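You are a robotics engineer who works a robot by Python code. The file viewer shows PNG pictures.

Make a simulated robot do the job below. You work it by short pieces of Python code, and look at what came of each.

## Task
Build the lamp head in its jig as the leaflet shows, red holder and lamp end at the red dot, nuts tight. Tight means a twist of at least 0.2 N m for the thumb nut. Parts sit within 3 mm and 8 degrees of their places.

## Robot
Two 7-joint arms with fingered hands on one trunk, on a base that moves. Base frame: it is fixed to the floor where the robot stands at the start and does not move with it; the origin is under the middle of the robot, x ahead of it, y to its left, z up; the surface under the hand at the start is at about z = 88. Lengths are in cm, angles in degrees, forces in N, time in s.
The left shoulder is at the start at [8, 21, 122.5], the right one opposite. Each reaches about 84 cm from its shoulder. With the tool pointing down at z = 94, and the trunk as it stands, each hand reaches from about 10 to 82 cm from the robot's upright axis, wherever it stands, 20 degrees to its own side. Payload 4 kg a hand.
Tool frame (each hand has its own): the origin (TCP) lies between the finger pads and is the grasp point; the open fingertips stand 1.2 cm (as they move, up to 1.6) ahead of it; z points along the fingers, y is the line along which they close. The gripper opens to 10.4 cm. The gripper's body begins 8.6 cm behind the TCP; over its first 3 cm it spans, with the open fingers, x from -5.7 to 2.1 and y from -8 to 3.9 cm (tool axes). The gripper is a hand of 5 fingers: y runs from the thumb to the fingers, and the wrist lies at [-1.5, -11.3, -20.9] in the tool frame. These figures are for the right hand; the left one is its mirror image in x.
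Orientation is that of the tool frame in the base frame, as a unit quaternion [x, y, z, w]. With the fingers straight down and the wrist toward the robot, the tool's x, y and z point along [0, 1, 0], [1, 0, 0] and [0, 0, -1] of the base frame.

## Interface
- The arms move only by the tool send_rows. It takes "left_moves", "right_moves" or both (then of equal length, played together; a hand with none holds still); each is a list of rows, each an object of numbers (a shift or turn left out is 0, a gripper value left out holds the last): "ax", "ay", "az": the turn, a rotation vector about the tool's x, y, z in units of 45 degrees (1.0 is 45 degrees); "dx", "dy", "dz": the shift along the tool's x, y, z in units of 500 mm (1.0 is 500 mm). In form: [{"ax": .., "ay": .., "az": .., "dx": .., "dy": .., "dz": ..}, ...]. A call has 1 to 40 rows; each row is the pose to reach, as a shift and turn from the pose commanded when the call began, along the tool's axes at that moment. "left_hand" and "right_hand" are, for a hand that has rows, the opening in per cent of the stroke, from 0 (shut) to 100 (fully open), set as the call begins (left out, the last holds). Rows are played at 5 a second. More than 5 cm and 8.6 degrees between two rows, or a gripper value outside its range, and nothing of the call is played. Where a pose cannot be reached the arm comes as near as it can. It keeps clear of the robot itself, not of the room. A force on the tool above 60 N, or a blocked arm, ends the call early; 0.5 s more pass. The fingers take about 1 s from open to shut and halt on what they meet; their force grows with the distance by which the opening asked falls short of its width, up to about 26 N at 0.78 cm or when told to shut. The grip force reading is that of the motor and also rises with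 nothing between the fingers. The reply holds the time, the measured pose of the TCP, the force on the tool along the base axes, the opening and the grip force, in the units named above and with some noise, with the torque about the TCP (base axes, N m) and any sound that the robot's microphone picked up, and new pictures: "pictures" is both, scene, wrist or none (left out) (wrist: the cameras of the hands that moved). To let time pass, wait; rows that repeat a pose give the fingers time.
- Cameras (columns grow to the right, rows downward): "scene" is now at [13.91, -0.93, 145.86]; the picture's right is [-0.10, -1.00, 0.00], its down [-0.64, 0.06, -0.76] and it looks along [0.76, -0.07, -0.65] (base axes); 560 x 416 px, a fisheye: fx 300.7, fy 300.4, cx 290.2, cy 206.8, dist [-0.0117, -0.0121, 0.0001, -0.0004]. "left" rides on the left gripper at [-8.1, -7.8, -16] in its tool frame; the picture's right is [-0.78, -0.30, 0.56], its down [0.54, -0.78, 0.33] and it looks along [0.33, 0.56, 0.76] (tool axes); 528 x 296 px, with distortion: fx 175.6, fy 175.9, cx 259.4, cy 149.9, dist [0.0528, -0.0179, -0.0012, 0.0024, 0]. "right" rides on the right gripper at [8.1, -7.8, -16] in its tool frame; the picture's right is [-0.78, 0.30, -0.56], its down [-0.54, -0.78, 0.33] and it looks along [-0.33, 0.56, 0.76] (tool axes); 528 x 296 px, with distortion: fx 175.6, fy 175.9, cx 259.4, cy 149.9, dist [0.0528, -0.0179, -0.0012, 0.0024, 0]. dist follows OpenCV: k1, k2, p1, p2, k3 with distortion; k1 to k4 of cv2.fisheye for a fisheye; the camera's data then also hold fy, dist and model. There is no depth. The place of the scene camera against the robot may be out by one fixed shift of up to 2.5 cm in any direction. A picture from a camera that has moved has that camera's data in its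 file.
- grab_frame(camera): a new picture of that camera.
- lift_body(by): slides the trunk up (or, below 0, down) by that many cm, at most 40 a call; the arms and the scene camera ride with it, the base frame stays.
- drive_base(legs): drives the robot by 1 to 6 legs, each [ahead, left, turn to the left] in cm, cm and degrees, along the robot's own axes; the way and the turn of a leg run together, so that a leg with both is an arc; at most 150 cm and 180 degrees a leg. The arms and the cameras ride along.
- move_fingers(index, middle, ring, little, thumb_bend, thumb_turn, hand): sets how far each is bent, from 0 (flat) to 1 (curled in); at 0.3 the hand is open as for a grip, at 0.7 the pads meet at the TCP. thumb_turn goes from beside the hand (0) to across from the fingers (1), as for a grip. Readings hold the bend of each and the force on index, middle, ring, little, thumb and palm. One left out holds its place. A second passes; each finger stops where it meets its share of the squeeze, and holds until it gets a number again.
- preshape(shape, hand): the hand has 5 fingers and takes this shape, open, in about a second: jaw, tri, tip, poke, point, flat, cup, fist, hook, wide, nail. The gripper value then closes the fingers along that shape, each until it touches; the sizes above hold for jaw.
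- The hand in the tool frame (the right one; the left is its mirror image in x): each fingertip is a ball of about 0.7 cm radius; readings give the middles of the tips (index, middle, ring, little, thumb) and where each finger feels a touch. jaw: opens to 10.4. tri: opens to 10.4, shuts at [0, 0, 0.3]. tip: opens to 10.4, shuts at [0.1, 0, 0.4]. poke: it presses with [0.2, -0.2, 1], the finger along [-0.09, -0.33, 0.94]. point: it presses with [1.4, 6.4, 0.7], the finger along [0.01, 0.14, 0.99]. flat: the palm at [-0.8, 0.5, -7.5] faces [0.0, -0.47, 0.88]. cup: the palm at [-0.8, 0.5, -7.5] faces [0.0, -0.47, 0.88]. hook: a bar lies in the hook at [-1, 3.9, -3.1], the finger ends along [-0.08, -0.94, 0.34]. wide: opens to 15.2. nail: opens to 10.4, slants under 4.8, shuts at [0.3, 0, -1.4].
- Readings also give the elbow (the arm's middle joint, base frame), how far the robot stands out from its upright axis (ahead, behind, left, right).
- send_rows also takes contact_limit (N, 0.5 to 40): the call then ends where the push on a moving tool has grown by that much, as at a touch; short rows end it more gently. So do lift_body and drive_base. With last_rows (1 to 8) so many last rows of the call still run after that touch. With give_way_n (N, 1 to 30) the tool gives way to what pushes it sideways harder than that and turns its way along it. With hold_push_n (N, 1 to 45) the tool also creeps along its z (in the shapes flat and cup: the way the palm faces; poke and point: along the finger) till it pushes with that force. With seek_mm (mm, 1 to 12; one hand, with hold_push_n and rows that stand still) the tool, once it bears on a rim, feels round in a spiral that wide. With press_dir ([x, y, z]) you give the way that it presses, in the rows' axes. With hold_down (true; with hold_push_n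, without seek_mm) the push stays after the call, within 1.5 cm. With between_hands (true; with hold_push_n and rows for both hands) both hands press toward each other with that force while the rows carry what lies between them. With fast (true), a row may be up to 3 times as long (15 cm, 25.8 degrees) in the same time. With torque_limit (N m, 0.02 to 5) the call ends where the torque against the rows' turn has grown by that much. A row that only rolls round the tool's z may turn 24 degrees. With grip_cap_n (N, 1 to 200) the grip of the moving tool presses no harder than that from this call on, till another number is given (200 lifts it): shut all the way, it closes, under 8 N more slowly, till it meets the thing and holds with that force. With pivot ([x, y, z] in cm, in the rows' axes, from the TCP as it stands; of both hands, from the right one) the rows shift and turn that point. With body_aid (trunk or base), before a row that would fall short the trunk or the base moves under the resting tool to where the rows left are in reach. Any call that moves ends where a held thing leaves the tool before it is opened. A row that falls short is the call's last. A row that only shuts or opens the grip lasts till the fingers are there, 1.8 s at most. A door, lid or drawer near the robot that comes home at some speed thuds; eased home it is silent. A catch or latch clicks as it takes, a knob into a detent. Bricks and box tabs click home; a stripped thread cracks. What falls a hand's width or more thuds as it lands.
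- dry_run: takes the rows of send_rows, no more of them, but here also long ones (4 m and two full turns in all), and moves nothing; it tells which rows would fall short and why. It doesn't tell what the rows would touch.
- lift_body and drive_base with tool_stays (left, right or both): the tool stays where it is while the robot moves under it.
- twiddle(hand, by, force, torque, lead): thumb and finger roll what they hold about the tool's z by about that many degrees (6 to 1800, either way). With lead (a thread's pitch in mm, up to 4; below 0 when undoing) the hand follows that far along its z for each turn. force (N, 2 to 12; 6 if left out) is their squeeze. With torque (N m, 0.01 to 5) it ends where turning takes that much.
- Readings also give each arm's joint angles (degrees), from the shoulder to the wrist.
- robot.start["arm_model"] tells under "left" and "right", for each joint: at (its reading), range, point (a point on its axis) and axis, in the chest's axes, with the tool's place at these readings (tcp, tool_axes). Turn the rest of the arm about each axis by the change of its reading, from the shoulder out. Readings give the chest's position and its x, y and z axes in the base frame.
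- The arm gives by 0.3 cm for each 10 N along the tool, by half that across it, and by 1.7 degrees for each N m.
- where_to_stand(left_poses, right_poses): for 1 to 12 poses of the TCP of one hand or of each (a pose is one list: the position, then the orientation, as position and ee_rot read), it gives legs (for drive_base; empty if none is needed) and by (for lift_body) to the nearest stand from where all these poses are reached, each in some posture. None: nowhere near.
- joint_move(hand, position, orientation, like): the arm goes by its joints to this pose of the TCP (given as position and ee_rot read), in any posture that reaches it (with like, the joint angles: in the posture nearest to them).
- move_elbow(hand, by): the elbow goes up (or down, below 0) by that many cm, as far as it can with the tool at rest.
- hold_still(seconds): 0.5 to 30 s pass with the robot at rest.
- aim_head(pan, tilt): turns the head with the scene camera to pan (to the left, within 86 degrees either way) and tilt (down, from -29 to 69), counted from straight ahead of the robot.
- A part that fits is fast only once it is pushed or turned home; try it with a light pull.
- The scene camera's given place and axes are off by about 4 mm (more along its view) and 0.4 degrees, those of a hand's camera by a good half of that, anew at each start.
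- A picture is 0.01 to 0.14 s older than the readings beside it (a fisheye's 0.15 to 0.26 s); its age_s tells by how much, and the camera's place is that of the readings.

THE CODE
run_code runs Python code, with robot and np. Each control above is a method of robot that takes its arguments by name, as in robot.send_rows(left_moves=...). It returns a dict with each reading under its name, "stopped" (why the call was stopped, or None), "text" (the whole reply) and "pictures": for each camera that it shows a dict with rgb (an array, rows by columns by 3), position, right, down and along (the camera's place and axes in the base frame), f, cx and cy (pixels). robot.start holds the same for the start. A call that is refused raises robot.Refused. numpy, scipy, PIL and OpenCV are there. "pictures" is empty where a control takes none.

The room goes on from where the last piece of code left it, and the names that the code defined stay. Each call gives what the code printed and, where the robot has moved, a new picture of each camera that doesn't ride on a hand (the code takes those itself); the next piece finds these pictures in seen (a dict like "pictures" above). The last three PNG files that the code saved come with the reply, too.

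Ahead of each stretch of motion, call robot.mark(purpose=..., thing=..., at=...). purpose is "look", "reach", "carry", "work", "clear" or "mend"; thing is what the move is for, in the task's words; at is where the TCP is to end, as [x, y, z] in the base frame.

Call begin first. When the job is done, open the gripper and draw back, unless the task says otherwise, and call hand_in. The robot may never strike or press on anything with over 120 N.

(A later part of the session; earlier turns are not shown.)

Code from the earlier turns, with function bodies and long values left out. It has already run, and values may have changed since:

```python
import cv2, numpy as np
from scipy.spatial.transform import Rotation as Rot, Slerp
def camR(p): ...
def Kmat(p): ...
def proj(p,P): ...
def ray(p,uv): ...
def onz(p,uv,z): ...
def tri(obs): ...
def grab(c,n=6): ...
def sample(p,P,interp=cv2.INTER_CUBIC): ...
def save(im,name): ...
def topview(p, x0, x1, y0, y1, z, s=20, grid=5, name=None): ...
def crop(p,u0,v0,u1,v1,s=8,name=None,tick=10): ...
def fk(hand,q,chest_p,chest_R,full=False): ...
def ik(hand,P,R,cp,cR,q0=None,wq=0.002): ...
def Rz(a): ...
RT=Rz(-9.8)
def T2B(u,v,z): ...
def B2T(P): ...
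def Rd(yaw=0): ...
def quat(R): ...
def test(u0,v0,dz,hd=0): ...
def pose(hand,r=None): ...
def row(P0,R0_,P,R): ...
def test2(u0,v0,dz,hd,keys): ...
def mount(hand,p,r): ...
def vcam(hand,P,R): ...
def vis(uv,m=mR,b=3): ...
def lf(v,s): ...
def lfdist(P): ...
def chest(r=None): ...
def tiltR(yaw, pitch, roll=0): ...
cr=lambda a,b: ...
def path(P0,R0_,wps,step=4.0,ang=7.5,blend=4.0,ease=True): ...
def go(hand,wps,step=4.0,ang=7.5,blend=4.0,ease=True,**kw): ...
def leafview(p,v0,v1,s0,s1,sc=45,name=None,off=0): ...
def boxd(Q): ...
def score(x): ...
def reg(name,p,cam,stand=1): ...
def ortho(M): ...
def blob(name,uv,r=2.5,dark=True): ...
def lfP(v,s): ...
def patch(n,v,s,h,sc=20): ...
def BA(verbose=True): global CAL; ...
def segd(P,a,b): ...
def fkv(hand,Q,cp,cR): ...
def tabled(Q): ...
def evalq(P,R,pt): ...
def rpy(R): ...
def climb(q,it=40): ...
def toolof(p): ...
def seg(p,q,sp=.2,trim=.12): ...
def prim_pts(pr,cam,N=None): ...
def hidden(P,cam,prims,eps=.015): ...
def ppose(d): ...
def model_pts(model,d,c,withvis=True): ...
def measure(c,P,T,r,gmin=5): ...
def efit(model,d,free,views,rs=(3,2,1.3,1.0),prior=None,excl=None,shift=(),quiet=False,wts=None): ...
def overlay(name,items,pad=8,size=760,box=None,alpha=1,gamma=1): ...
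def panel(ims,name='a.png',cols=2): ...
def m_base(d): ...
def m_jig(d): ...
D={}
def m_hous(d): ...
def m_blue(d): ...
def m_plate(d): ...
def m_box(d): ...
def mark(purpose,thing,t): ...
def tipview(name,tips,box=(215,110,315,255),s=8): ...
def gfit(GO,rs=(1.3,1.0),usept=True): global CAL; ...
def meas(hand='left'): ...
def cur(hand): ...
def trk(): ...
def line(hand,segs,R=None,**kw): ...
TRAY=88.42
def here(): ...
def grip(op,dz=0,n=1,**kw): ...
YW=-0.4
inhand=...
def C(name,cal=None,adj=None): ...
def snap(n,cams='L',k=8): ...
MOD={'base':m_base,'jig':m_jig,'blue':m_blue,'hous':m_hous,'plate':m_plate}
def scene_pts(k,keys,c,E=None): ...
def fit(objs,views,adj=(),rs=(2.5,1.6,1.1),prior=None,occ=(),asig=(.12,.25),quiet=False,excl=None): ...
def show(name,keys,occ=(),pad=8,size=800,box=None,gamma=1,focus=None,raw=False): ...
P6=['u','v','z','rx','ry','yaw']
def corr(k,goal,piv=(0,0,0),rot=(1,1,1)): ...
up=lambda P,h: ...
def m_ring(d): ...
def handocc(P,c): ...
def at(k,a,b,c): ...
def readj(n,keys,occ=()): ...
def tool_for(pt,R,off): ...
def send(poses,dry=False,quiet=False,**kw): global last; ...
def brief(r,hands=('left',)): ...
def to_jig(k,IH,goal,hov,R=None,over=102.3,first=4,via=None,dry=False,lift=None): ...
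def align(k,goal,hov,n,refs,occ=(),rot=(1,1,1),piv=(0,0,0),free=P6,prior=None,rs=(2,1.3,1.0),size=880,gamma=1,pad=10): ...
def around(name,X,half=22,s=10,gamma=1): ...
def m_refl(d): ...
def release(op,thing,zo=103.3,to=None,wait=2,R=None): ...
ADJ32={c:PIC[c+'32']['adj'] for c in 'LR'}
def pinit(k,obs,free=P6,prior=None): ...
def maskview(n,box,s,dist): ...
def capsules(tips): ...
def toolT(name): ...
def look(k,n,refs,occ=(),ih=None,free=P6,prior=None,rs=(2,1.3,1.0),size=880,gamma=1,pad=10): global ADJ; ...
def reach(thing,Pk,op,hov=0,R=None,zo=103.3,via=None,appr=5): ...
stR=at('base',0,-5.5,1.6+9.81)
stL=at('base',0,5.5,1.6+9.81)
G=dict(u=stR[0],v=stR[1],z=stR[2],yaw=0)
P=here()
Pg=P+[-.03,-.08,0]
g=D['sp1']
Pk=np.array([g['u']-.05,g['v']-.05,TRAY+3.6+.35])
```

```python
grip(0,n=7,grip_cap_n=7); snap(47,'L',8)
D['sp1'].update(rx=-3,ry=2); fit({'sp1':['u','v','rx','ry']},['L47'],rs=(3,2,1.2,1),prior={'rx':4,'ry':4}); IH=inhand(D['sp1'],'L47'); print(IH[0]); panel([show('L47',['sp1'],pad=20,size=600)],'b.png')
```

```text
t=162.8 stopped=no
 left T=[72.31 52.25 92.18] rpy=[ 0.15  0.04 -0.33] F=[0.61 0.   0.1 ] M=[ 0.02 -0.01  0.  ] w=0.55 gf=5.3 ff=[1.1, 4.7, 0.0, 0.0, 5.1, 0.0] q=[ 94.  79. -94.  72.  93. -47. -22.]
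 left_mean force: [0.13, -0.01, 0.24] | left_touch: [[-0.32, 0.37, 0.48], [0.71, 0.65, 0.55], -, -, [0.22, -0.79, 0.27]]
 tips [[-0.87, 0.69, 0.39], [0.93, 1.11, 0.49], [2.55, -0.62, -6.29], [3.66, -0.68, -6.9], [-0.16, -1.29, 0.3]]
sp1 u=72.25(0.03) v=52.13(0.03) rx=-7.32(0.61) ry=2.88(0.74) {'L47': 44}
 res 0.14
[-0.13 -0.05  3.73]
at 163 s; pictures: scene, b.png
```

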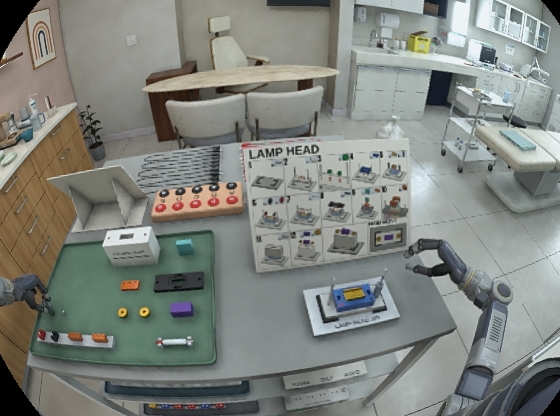

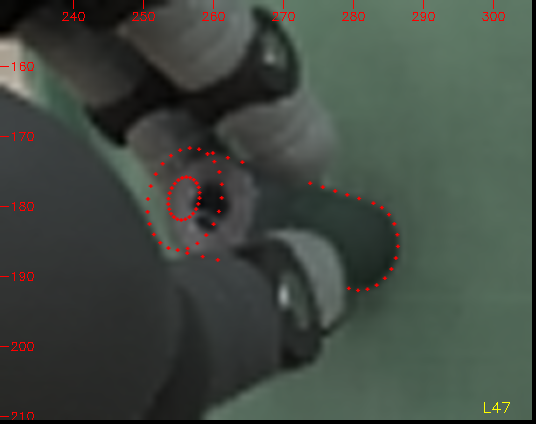

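```python
D['sp1'].update(z=toolT('L47')[0][2]-3.93)
pinit('sp1',[('L47',(0,0,4.53),(259.5,179.7)),('L47',(0,0,0),(281,185.6))],free=['u','v','rx','ry'])
fit({'sp1':['u','v','rx','ry']},['L47'],rs=(1.2,1),prior={'rx':3,'ry':3}); IH=inhand(D['sp1'],'L47'); print(IH[0]); panel([show('L47',['sp1'],pad=20,size=500)],'b.png')
Rk=RT@Rot.from_euler('xy',[-D['sp1']['rx'],-D['sp1']['ry']],degrees=True).as_matrix()@RT.T@Rd(YW); print(rpy(Rk))
G=dict(u=stL[0],v=stL[1],z=stL[2],yaw=0); mark('carry','spacer',tool_for(stL-[0,0,9.81],Rk,IH[0])); ADJ=dict(ADJ32)
if to_jig('sp1',IH,stL,.65,R=Rk,first=5,via=[(T2B(72,40,103),Rd(YW))]):
    look('sp1',48,['jig','base','blue'],['refl','sp2'],ih=IH,rs=(3,2,1.2,1),prior={'yaw':.01},pad=22); print(' off',np.array([D['sp1'][p]-G.get(p,0) for p in P6]))
```

```text
init [72.33 52.22 -2.45 -1.06] res 0.03
sp1 u=72.35(0.03) v=52.24(0.03) rx=-2.00(0.41) ry=-1.70(0.41) {'L47': 60}
 res 0.06
[-0.02  0.05  3.93]
[ 1.99  1.71 -0.4 ]
t=168.8 stopped=no
 left T=[ 68.08 -19.6  105.3 ] rpy=[ 1.83  1.73 -0.46] F=[0.59 0.1  0.  ] M=[-0.03 -0.01 -0.03] w=0.47 gf=7.3 ff=[1.4, 6.4, 0.0, 0.1, 6.4, 0.0] q=[-13.  99. -93.  78.  64. -94.  94.]
 left_touch: [[-0.25, 0.32, 0.32], [0.75, 0.75, 0.49], -, -, [0.35, -0.64, 0.31]]
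 trk [ 0.22  0.05 -0.18 -0.16  0.01 -0.06]
 pred [ 67.77 -19.52 101.52   0.28  -0.24  -0.18]
sp1 u=67.71(0.03) v=-19.35(0.03) z=101.38(0.02) rx=0.57(0.48) ry=2.73(0.43) yaw=-0.18(0.01) {'L48': 64, 'R48': 39}
 res 0.14
 off [-0.08  0.19  0.48  0.57  2.73 -0.18]
at 169 s; pictures: scene, b.png, a.png
```

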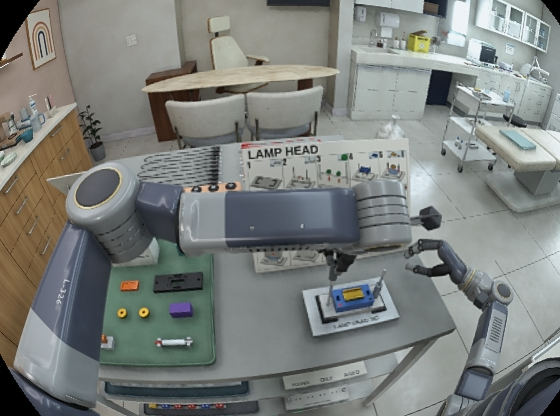

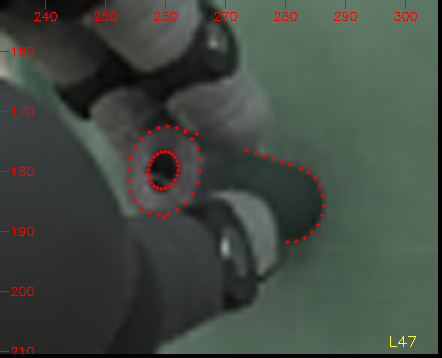

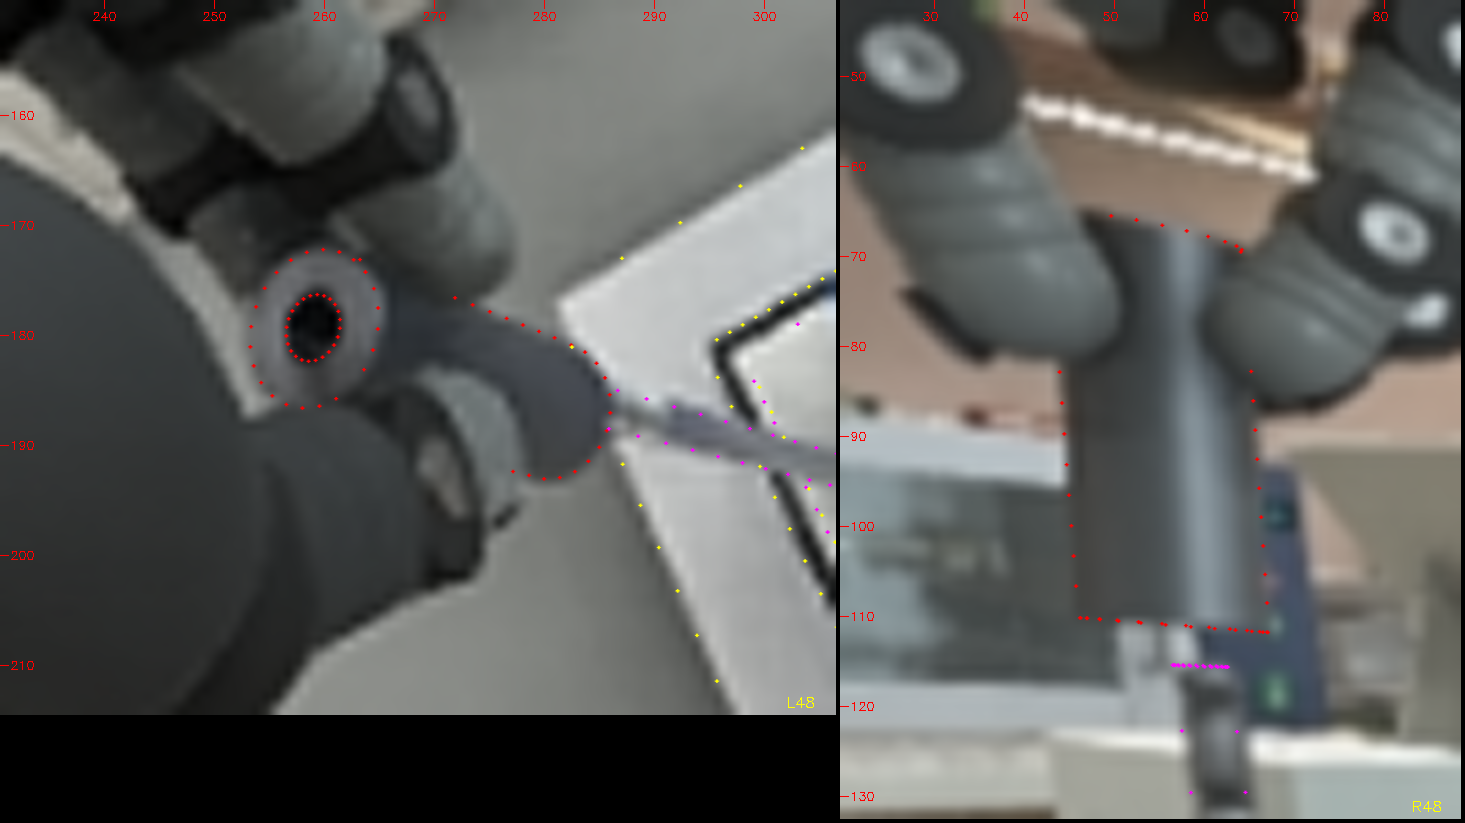

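```python
def m_stud(d): return [('rod',0,0,-4,-1.7,d['r']),('rod',0,0,-1.6,0,d['r2']),('circ',0,0,0,d['r2'])]
for k,s in(('stL',stL),('stR',stR)):
    MOD[k]=m_stud; D[k]=dict(u=s[0],v=s[1],z=s[2],yaw=0,r=.23,r2=.23)
    fit({k:['u','v','z','r','r2']},['L48','R48','L45','R45','L32','R32','L42','R42','L39','R39'],rs=(1.8,1.3,1),occ=[])
G.update(u=D['stL']['u'],v=D['stL']['v'],yaw=D['sp1']['yaw'])
align('sp1',G,.3,49,['jig','base','blue'],['refl','sp2'],rot=(1,1,0),prior={'yaw':.01},rs=(1.5,1.0),pad=22)
```

```text
stL u=67.70(0.02) v=-19.72(0.04) z=100.92(0.01) r=0.23(0.00) r2=0.20(0.01) {'L48': 45, 'R48': 55, 'R45': 52, 'L32': 1, 'R32': 54, 'L42': 4, 'R42': 49, 'R39': 3}
 res 0.13
stR u=67.73(0.01) v=-30.47(0.01) z=100.91(0.01) r=0.26(0.00) r2=0.26(0.00) {'L48': 55, 'R48': 47, 'L45': 55, 'R45': 53, 'L32': 69, 'R32': 47, 'L42': 49, 'R42': 54, 'L39': 59, 'R39': 53}
 res 0.21
 shift [-0.01 -0.37 -0.18] turn [-0.58 -2.73  0.  ]
t=169.5 stopped=no
 left T=[ 67.78 -20.04 104.97] rpy=[ 1.46 -0.76 -0.46] F=[ 0.54 -0.21  0.2 ] M=[ 0.01  0.   -0.01] w=0.47 gf=6.8 ff=[1.3, 6.4, 0.0, 0.0, 6.5, 0.0] q=[-14.  99. -94.  79.  62. -94.  96.]
 left_touch: [[-0.33, 0.34, 0.43], [0.71, 0.68, 0.53], -, -, [0.39, -0.71, 0.34]]
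 trk [ 0.13 -0.06 -0.34  0.04  0.26 -0.06]
 pred [ 67.76 -19.8  101.28   0.25   0.17  -0.12]
sp1 u=67.73(0.02) v=-19.81(0.03) z=101.26(0.02) rx=-0.07(0.44) ry=0.68(0.39) yaw=-0.12(0.01) {'L49': 64, 'R49': 36}
 res 0.13
 off [ 0.03 -0.09  0.36 -0.07  0.68  0.06]
at 170 s; pictures: scene, a.png
```

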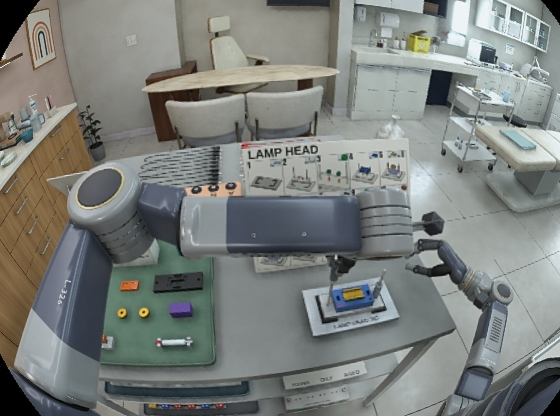

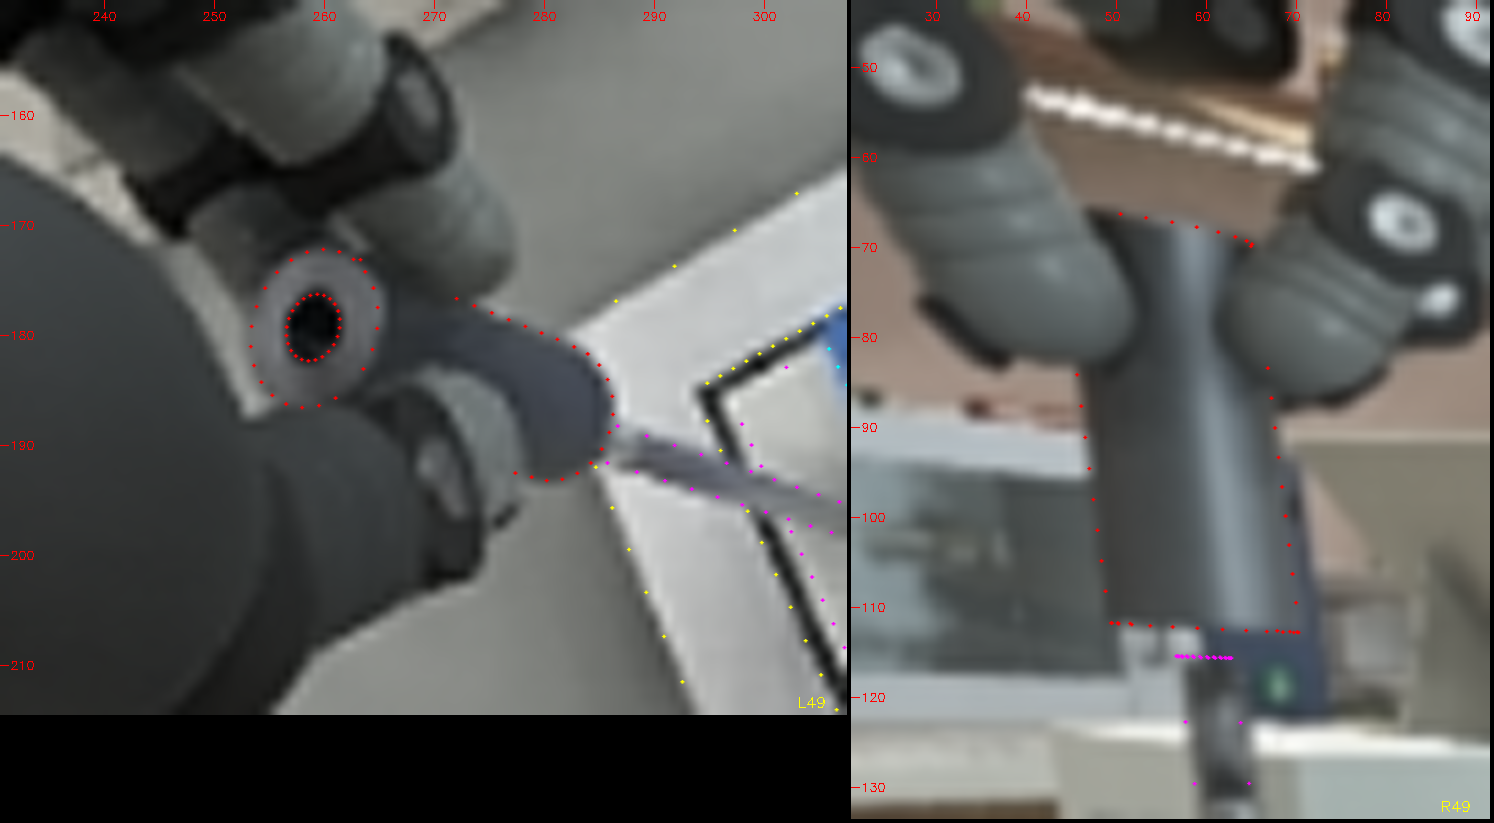

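```python
D['stL'].update(u=67.83,v=-19.49); G.update(u=67.83,v=-19.49)
align('sp1',G,.3,50,['jig','base','blue'],['refl','sp2'],rot=(1,1,0),prior={'yaw':.01},rs=(1.5,1.0),pad=22)
panel([crop(C('L50'),265,170,315,205,17),crop(C('R50'),42,100,82,135,17)],'b.png')
```

```text
shift [ 0.1   0.32 -0.06] turn [ 0.07 -0.68 -0.  ]
t=170.2 stopped=no
 left T=[ 67.84 -19.68 104.94] rpy=[ 1.5  -1.77 -0.5 ] F=[-0.13 -0.43 -0.3 ] M=[0.01 0.04 0.  ] w=0.47 gf=6.4 ff=[1.4, 6.4, 0.1, 0.0, 6.5, 0.1] q=[-14.  99. -94.  81.  61. -94.  97.]
 left_touch: [[-0.33, 0.35, 0.37], [0.69, 0.67, 0.45], -, -, [0.31, -0.69, 0.32]]
 trk [ 0.14 -0.02 -0.3   0.   -0.07 -0.1 ]
 pred [ 67.81 -19.49 101.15  -0.26  -0.12  -0.21]
sp1 u=67.82(0.02) v=-19.47(0.03) z=101.15(0.02) rx=-0.09(0.44) ry=-0.22(0.41) yaw=-0.21(0.01) {'L50': 66, 'R50': 34}
 res 0.13
 off [-0.01  0.02  0.25 -0.09 -0.22 -0.03]
at 170 s; pictures: scene, a.png, b.png
```

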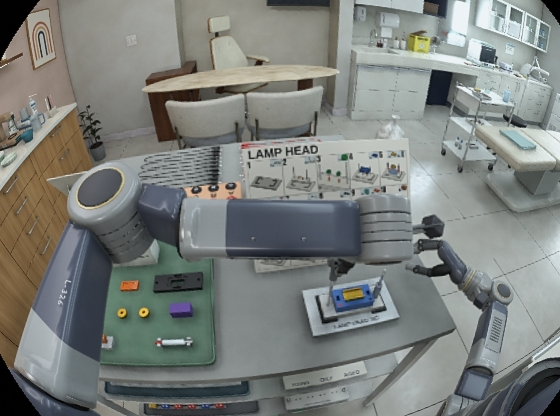

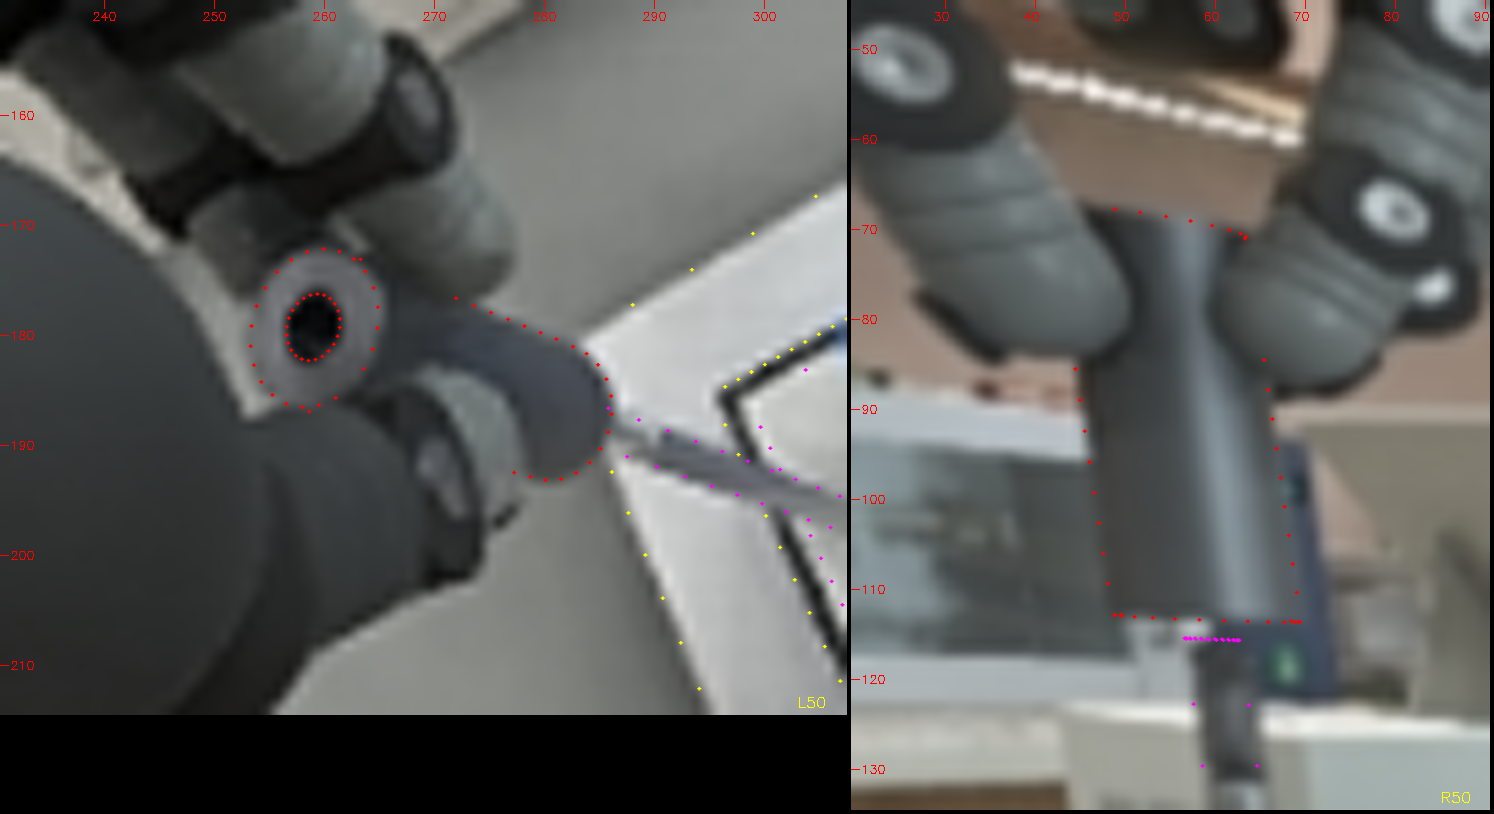

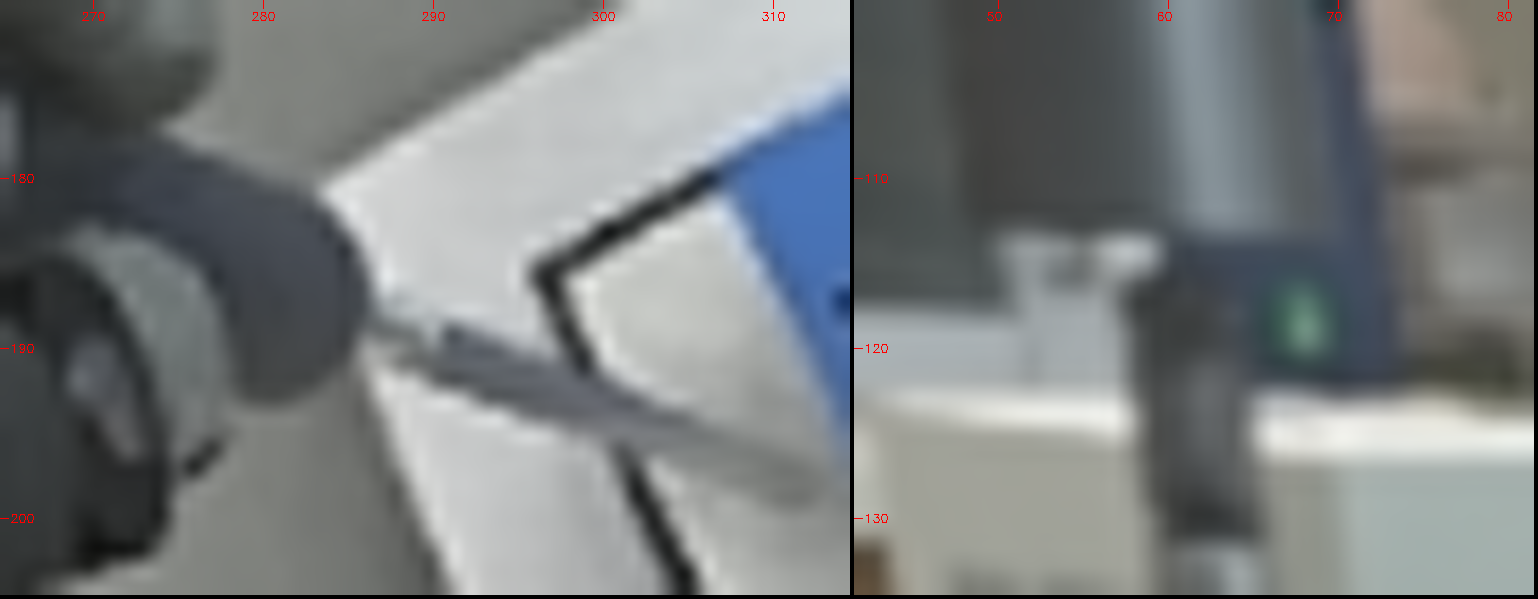

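```python
P=here(); Pg=P+[.09,.02,0]
line('left',[(up(Pg,-.05),.2),(up(Pg,-.95),.1),(up(Pg,-9.3),.48),(up(Pg,-9.9),.15)],contact_limit=2.5)
look('sp1',51,['jig','base','blue'],['refl','sp2'],prior={'yaw':.01},rs=(2,1.3,1.0),pad=22); print(' off',np.array([D['sp1'][p]-G.get(p,0) for p in P6]))
```

```text
t=176.9 stopped=no
 left T=[ 67.97 -19.62  95.05] rpy=[ 1.51 -1.7  -0.51] F=[ 0.31 -0.05 -1.2 ] M=[ 0.   -0.01 -0.01] w=0.4 gf=4.6 ff=[1.1, 5.5, 0.0, 0.0, 5.6, 0.0] q=[ -15.   89. -103.   79.   53.  -86.  104.]
 left_touch: [[-0.32, 0.42, 0.46], [0.75, 0.56, 0.43], -, -, [0.18, -0.84, 0.29]]
 trk [ 0.18  0.02 -0.29  0.01 -0.   -0.1 ]
 pred [ 67.9  -19.39  91.35   0.1   -0.19  -0.13]
sp1 u=67.89(0.04) v=-19.27(0.06) z=91.35(0.02) rx=2.20(0.81) ry=-0.93(0.68) yaw=-0.13(0.01) {'L51': 42, 'R51': 26}
 res 0.14
 off [ 0.06  0.22 -9.55  2.2  -0.93  0.04]
at 177 s; pictures: scene, a.png
```

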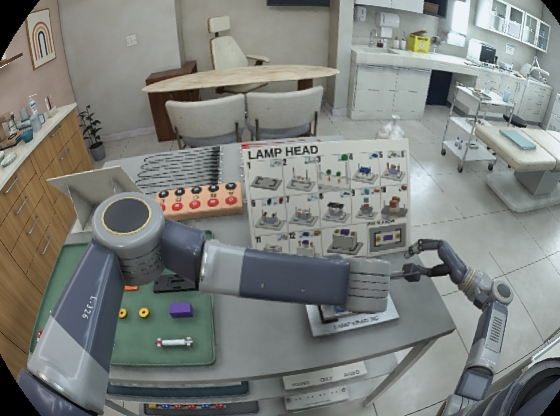

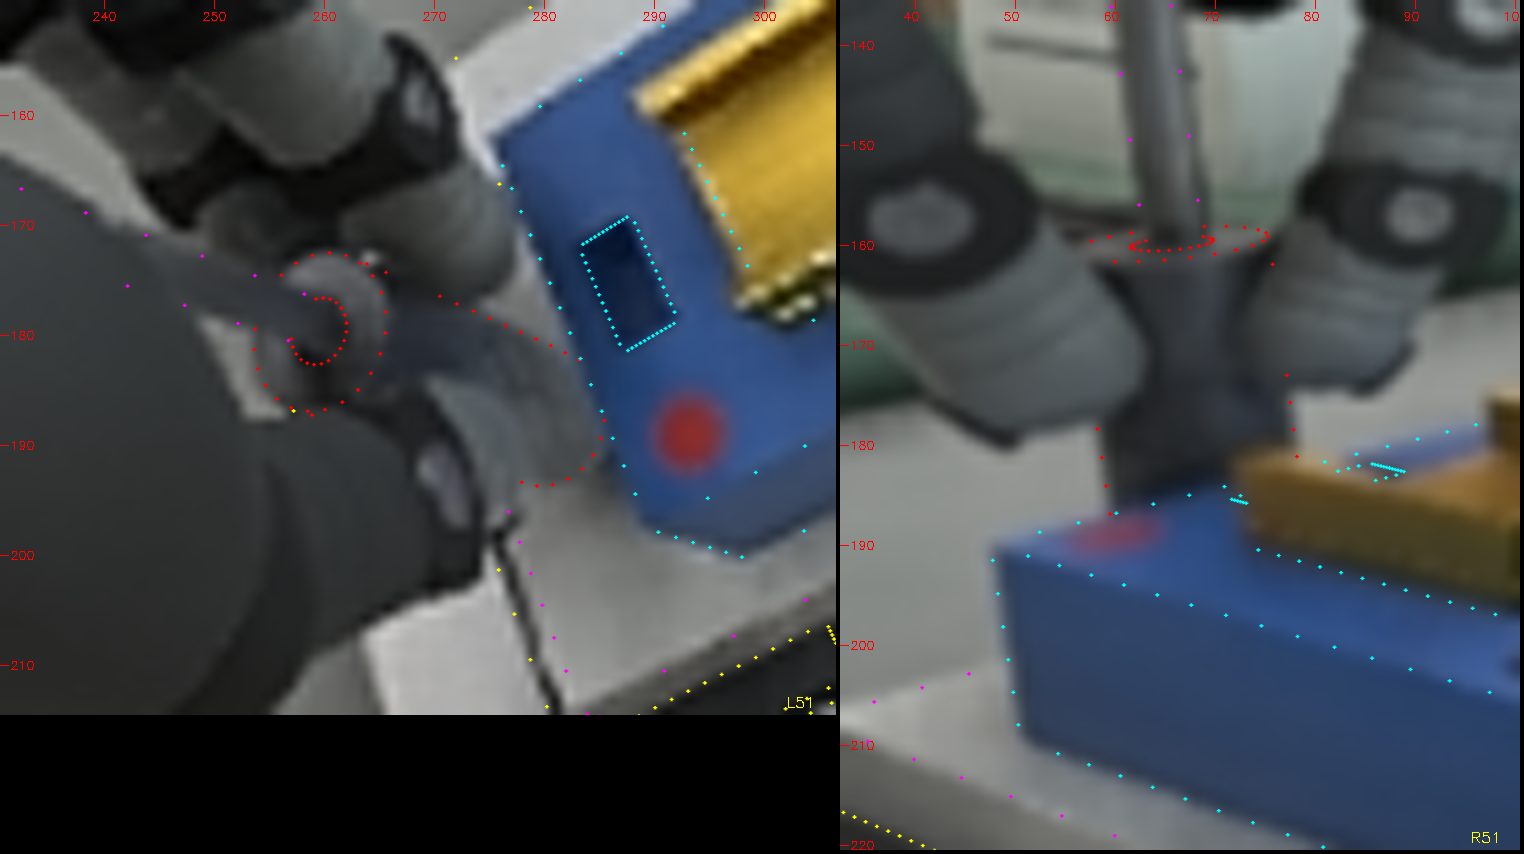

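```python
release(36,'spacer',zo=103.6)
snap(52,'LR',8); readj(52,['jig','base','blue'],['refl','sp2','sp1']); D['sp1'].update(z=91.09,rx=0,ry=0,u=67.83,v=-19.5); fit({'sp1':['u','v','z']},['L52','R52'],occ=['blue','base'],rs=(2,1.2,1))
panel([show(n,['sp1','blue','base'],pad=15,size=600,focus=['sp1','sp2','blue'][::2]) for n in('L52','R52')],'b.png')
panel([around('L40',(64.5,48.5,90.5),40,7),around('L46',(64.5,50,90.5),40,7),around('L19',(64.5,47,90.5),40,7),around('L40',(64.5,39,90.5),40,7),around('L10',(64.5,35,90.5),40,7),around('S3',(64.5,50,90.5),20,14)],'a.png',3)
```

```text
t=179.8 stopped=no
 left T=[ 67.72 -18.6  103.41] rpy=[ 0.28 -0.2  -0.35] F=[ 0.63 -0.7   0.2 ] M=[ 0.03  0.06 -0.02] w=3.7 gf=0.1 ff=[0.1, 0.0, 0.0, 0.1, 0.0, 0.1] q=[-11.  98. -94.  83.  61. -92.  98.]
 trk [-0.07  0.04 -0.19  0.28 -0.2   0.05]
sp1 u=67.85(0.02) v=-19.38(0.02) z=91.15(0.02) {'L52': 71, 'R52': 37}
 res 0.24
at 180 s; pictures: scene, b.png, a.png
```

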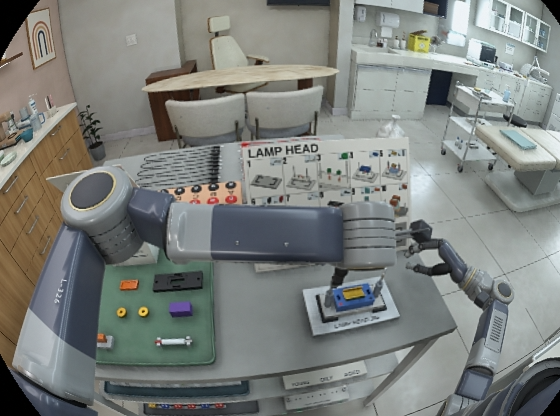

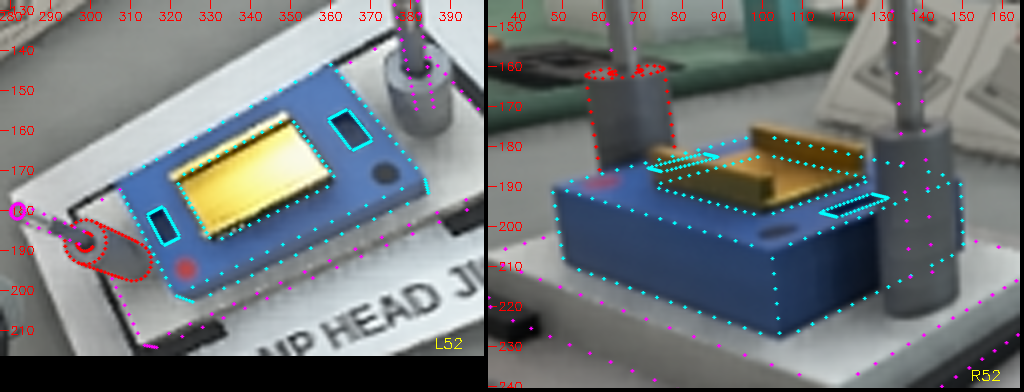

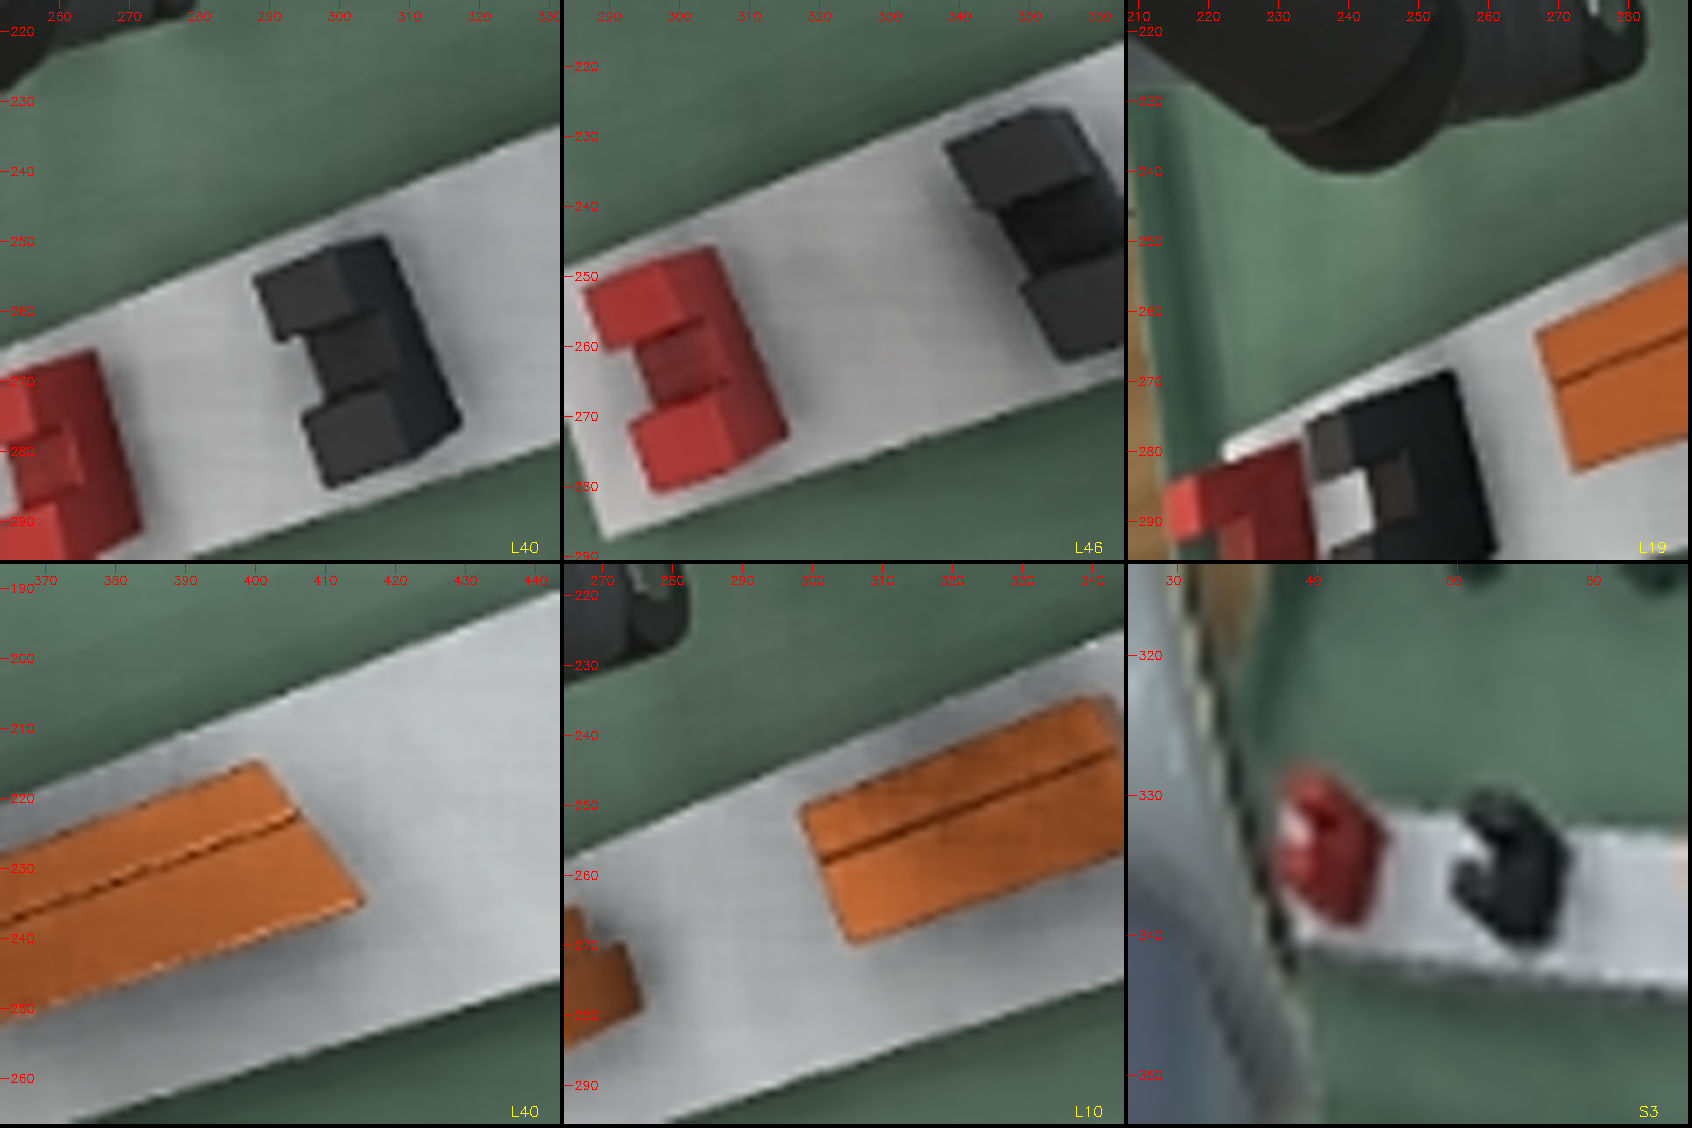

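```python
def m_hold(d):
    A,B,h,n,f=d['A'],d['B'],d['h'],d['n'],d['f']; e=(A-n)/2; o=[('occ',0,0,0,f,A,B),('rect',0,0,0,A,B),('rect',0,0,f,n,B)]
    for s in(1,-1):
        o+=[('occ',s*(A-e)/2,0,0,h,e,B),('rect',s*(A-e)/2,0,h,e,B)]
        for t in(1,-1): o+=[('seg',(s*A/2,t*B/2,0),(s*A/2,t*B/2,h)),('seg',(s*n/2,t*B/2,f),(s*n/2,t*B/2,h))]
    if d.get('tab',0): o.append(('box',0,0,-d['tab'],0,d['ta'],d['tb']))
    return o
T=lambda *o:tri([(C(n),uv) for n,uv in o])
print(T(('L40',(287.5,254.8)),('L46',(337.7,231)),('L19',(233.8,276))))
print(T(('L40',(306.7,249.2)),('L19',(254.7,268.3))))
print(T(('L40',(298,285.5)),('L46',(355.5,262))))
print(T(('L40',(265,265.5)),('L46',(305,245.7))),T(('L40',(272,291)),('L46',(315.7,273))))
```

```text
(array([65.52, 48.03, 91.41]), [array([ 0.11, -0.27]), array([-0.37, -0.37]), array([0.06, 0.6 ])])
(array([65.49, 46.88, 89.56]), [array([-0.27, -0.68]), array([0.16, 0.66])])
(array([63.35, 47.86, 91.82]), [array([0.02, 0.05]), array([-0.03, -0.05])])
(array([65.48, 51.8 , 89.65]), [array([-0.02, -0.05]), array([0.02, 0.05])]) (array([63.34, 51.93, 89.46]), [array([0.11, 0.39]), array([-0.17, -0.4 ])])
at 180 s; pictures: none, as the robot has not moved
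```

```python
for k,v in(('black',47.42),('red',52.42)):
    MOD[k]=m_hold; D[k]=dict(u=64.4,v=v,z=89.55,yaw=-.4,A=2.2,B=1.15,h=1.95,n=.8,f=1.2)
    fit({k:['u','v','z','A','B','h','n','f']},['L40','L46','L19','L47','S3'],rs=(2,1.4,1),prior={'A':.2,'B':.2})
print(T(('L40',(401,214.5)),('L10',(298.3,250))))
c=C('L10'); print([onz(c,uv,91.5) for uv in[(298.3,250),(305.5,270),(301.3,258.3),(338.5,234.5)]]); c=C('L40'); print([onz(c,uv,91.5) for uv in[(401,214.5),(416,235),(406,222)]])
panel([show(n,['black','red'],size=700,gamma=.7) for n in('L40','L46')]+[crop(C('L10'),230,215,370,296,6),crop(C('L19'),200,215,400,296,4)])
```

```text
black u=64.41(0.00) v=47.42(0.01) z=89.56(0.02) A=2.16(0.01) B=1.16(0.01) h=1.99(0.03) n=0.74(0.01) f=1.09(0.03) {'L40': 199, 'L46': 205, 'L19': 127, 'L47': 194, 'S3': 153}
 res 0.24
red u=64.44(0.00) v=52.40(0.01) z=89.59(0.03) A=2.16(0.01) B=1.20(0.01) h=1.90(0.02) n=0.75(0.01) f=1.05(0.03) {'L40': 174, 'L46': 219, 'L19': 92, 'L47': 181, 'S3': 138}
 res 0.21
(array([65.58, 38.27, 83.62]), [array([-0.57, -0.78]), array([0.28, 0.73])])
[array([65.29, 34.8 , 91.5 ]), array([63.96, 34.84, 91.5 ]), array([64.72, 34.82, 91.5 ]), array([65.24, 31.37, 91.5 ])]
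[array([65.25, 38.73, 91.5 ]), array([63.94, 38.77, 91.5 ]), array([64.76, 38.77, 91.5 ])]
at 180 s; pictures: a.png
```

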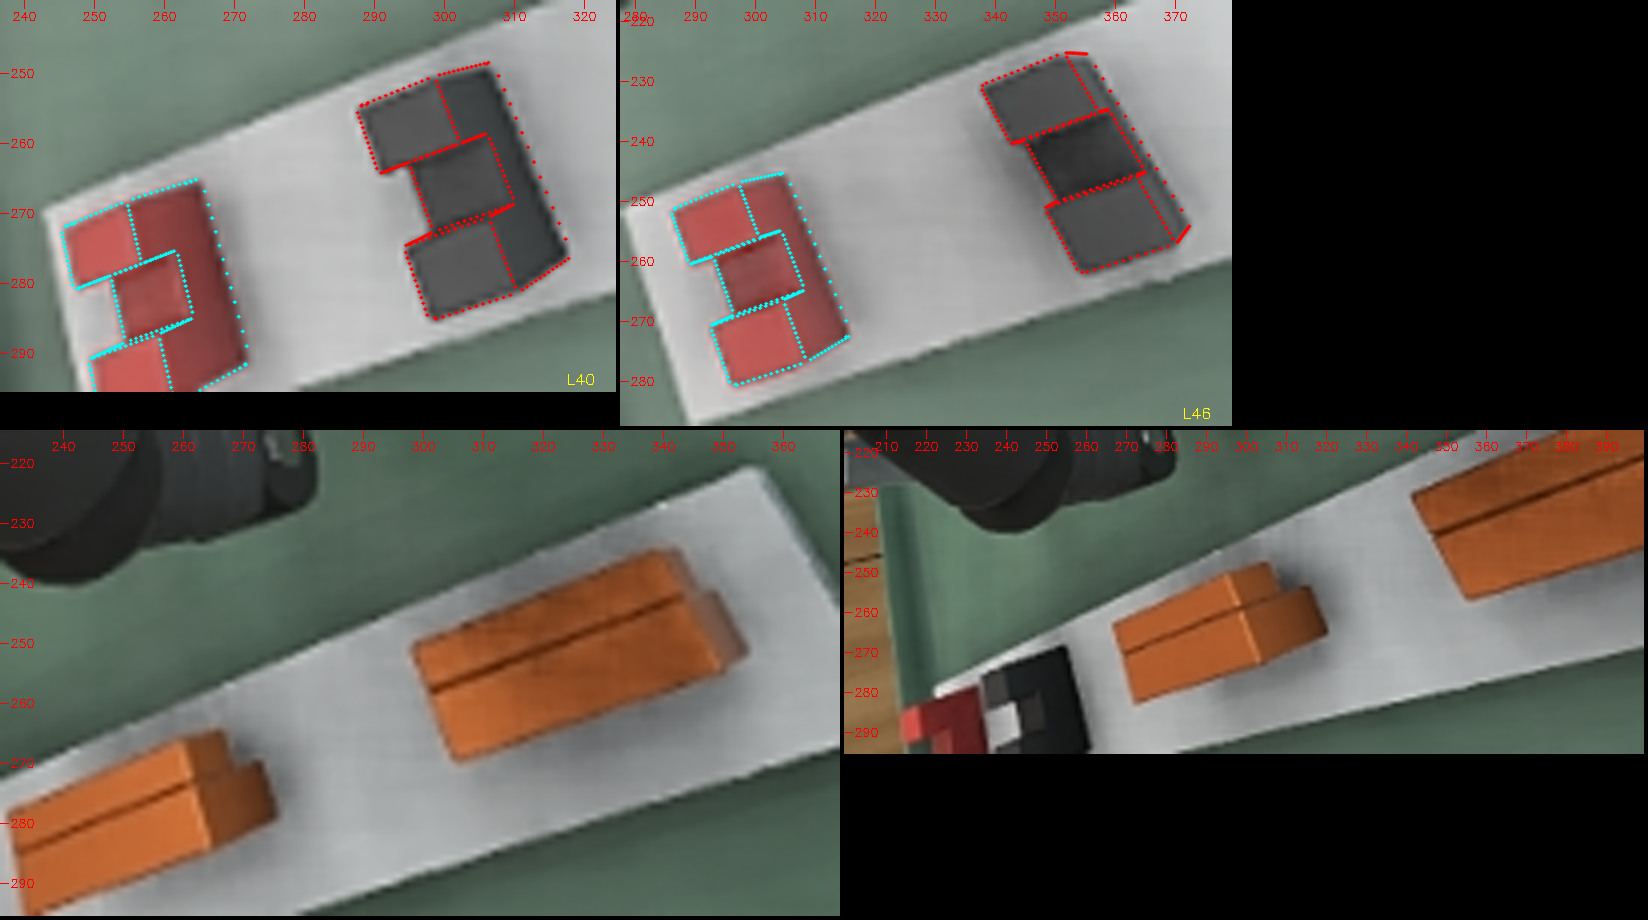

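```python
for k in('black','red'): D[k].update(A=2.16,B=1.17,h=1.95,n=.75,f=1.08,z=89.57)
g=D['black']; Pk=np.array([g['u']+.05,g['v']+.1,g['z']+1.35+.38])
mark('reach','black holder',Pk); last=robot.preshape(shape='tip',hand='left')
if reach('black holder',Pk,36):
    snap(53,'L',10); fit({'black':['u','v','yaw']},['L53'],rs=(3,2,1.2,1)); print(inhand(D['black'],'L53')[0],last['left_fingertips'],last['left_bend'])
    panel([show('L53',['black'],pad=25,size=700,gamma=.7),tipview('L53',last['left_fingertips'],box=(225,135,315,225),s=8)])
```

```text
t=186.8 stopped=no
 left T=[64.42 47.57 91.38] rpy=[ 0.21  0.01 -0.49] F=[-0.71 -0.02 -0.4 ] M=[-0.01 -0.04  0.03] w=3.91 gf=0.0 ff=[0.0, 0.1, 0.0, 0.0, 0.1, 0.1] q=[107.  48. -70.  94.  61. -74. -24.]
 trk [-0.05  0.05  0.08  0.21  0.01 -0.09]
black u=64.35(0.01) v=47.53(0.01) yaw=-0.50(0.56) {'L53': 188}
 res 0.1
[-0.05 -0.07  1.81] [[0.05, 2.64, 0.45], [0.93, -0.4, -4.74], [2.59, -0.69, -5.55], [3.5, -0.82, -6.19], [-0.04, -2.69, 0.27]] [0.55, 0.93, 0.95, 0.96, 0.55, 1.0]
at 187 s; pictures: scene, a.png
```

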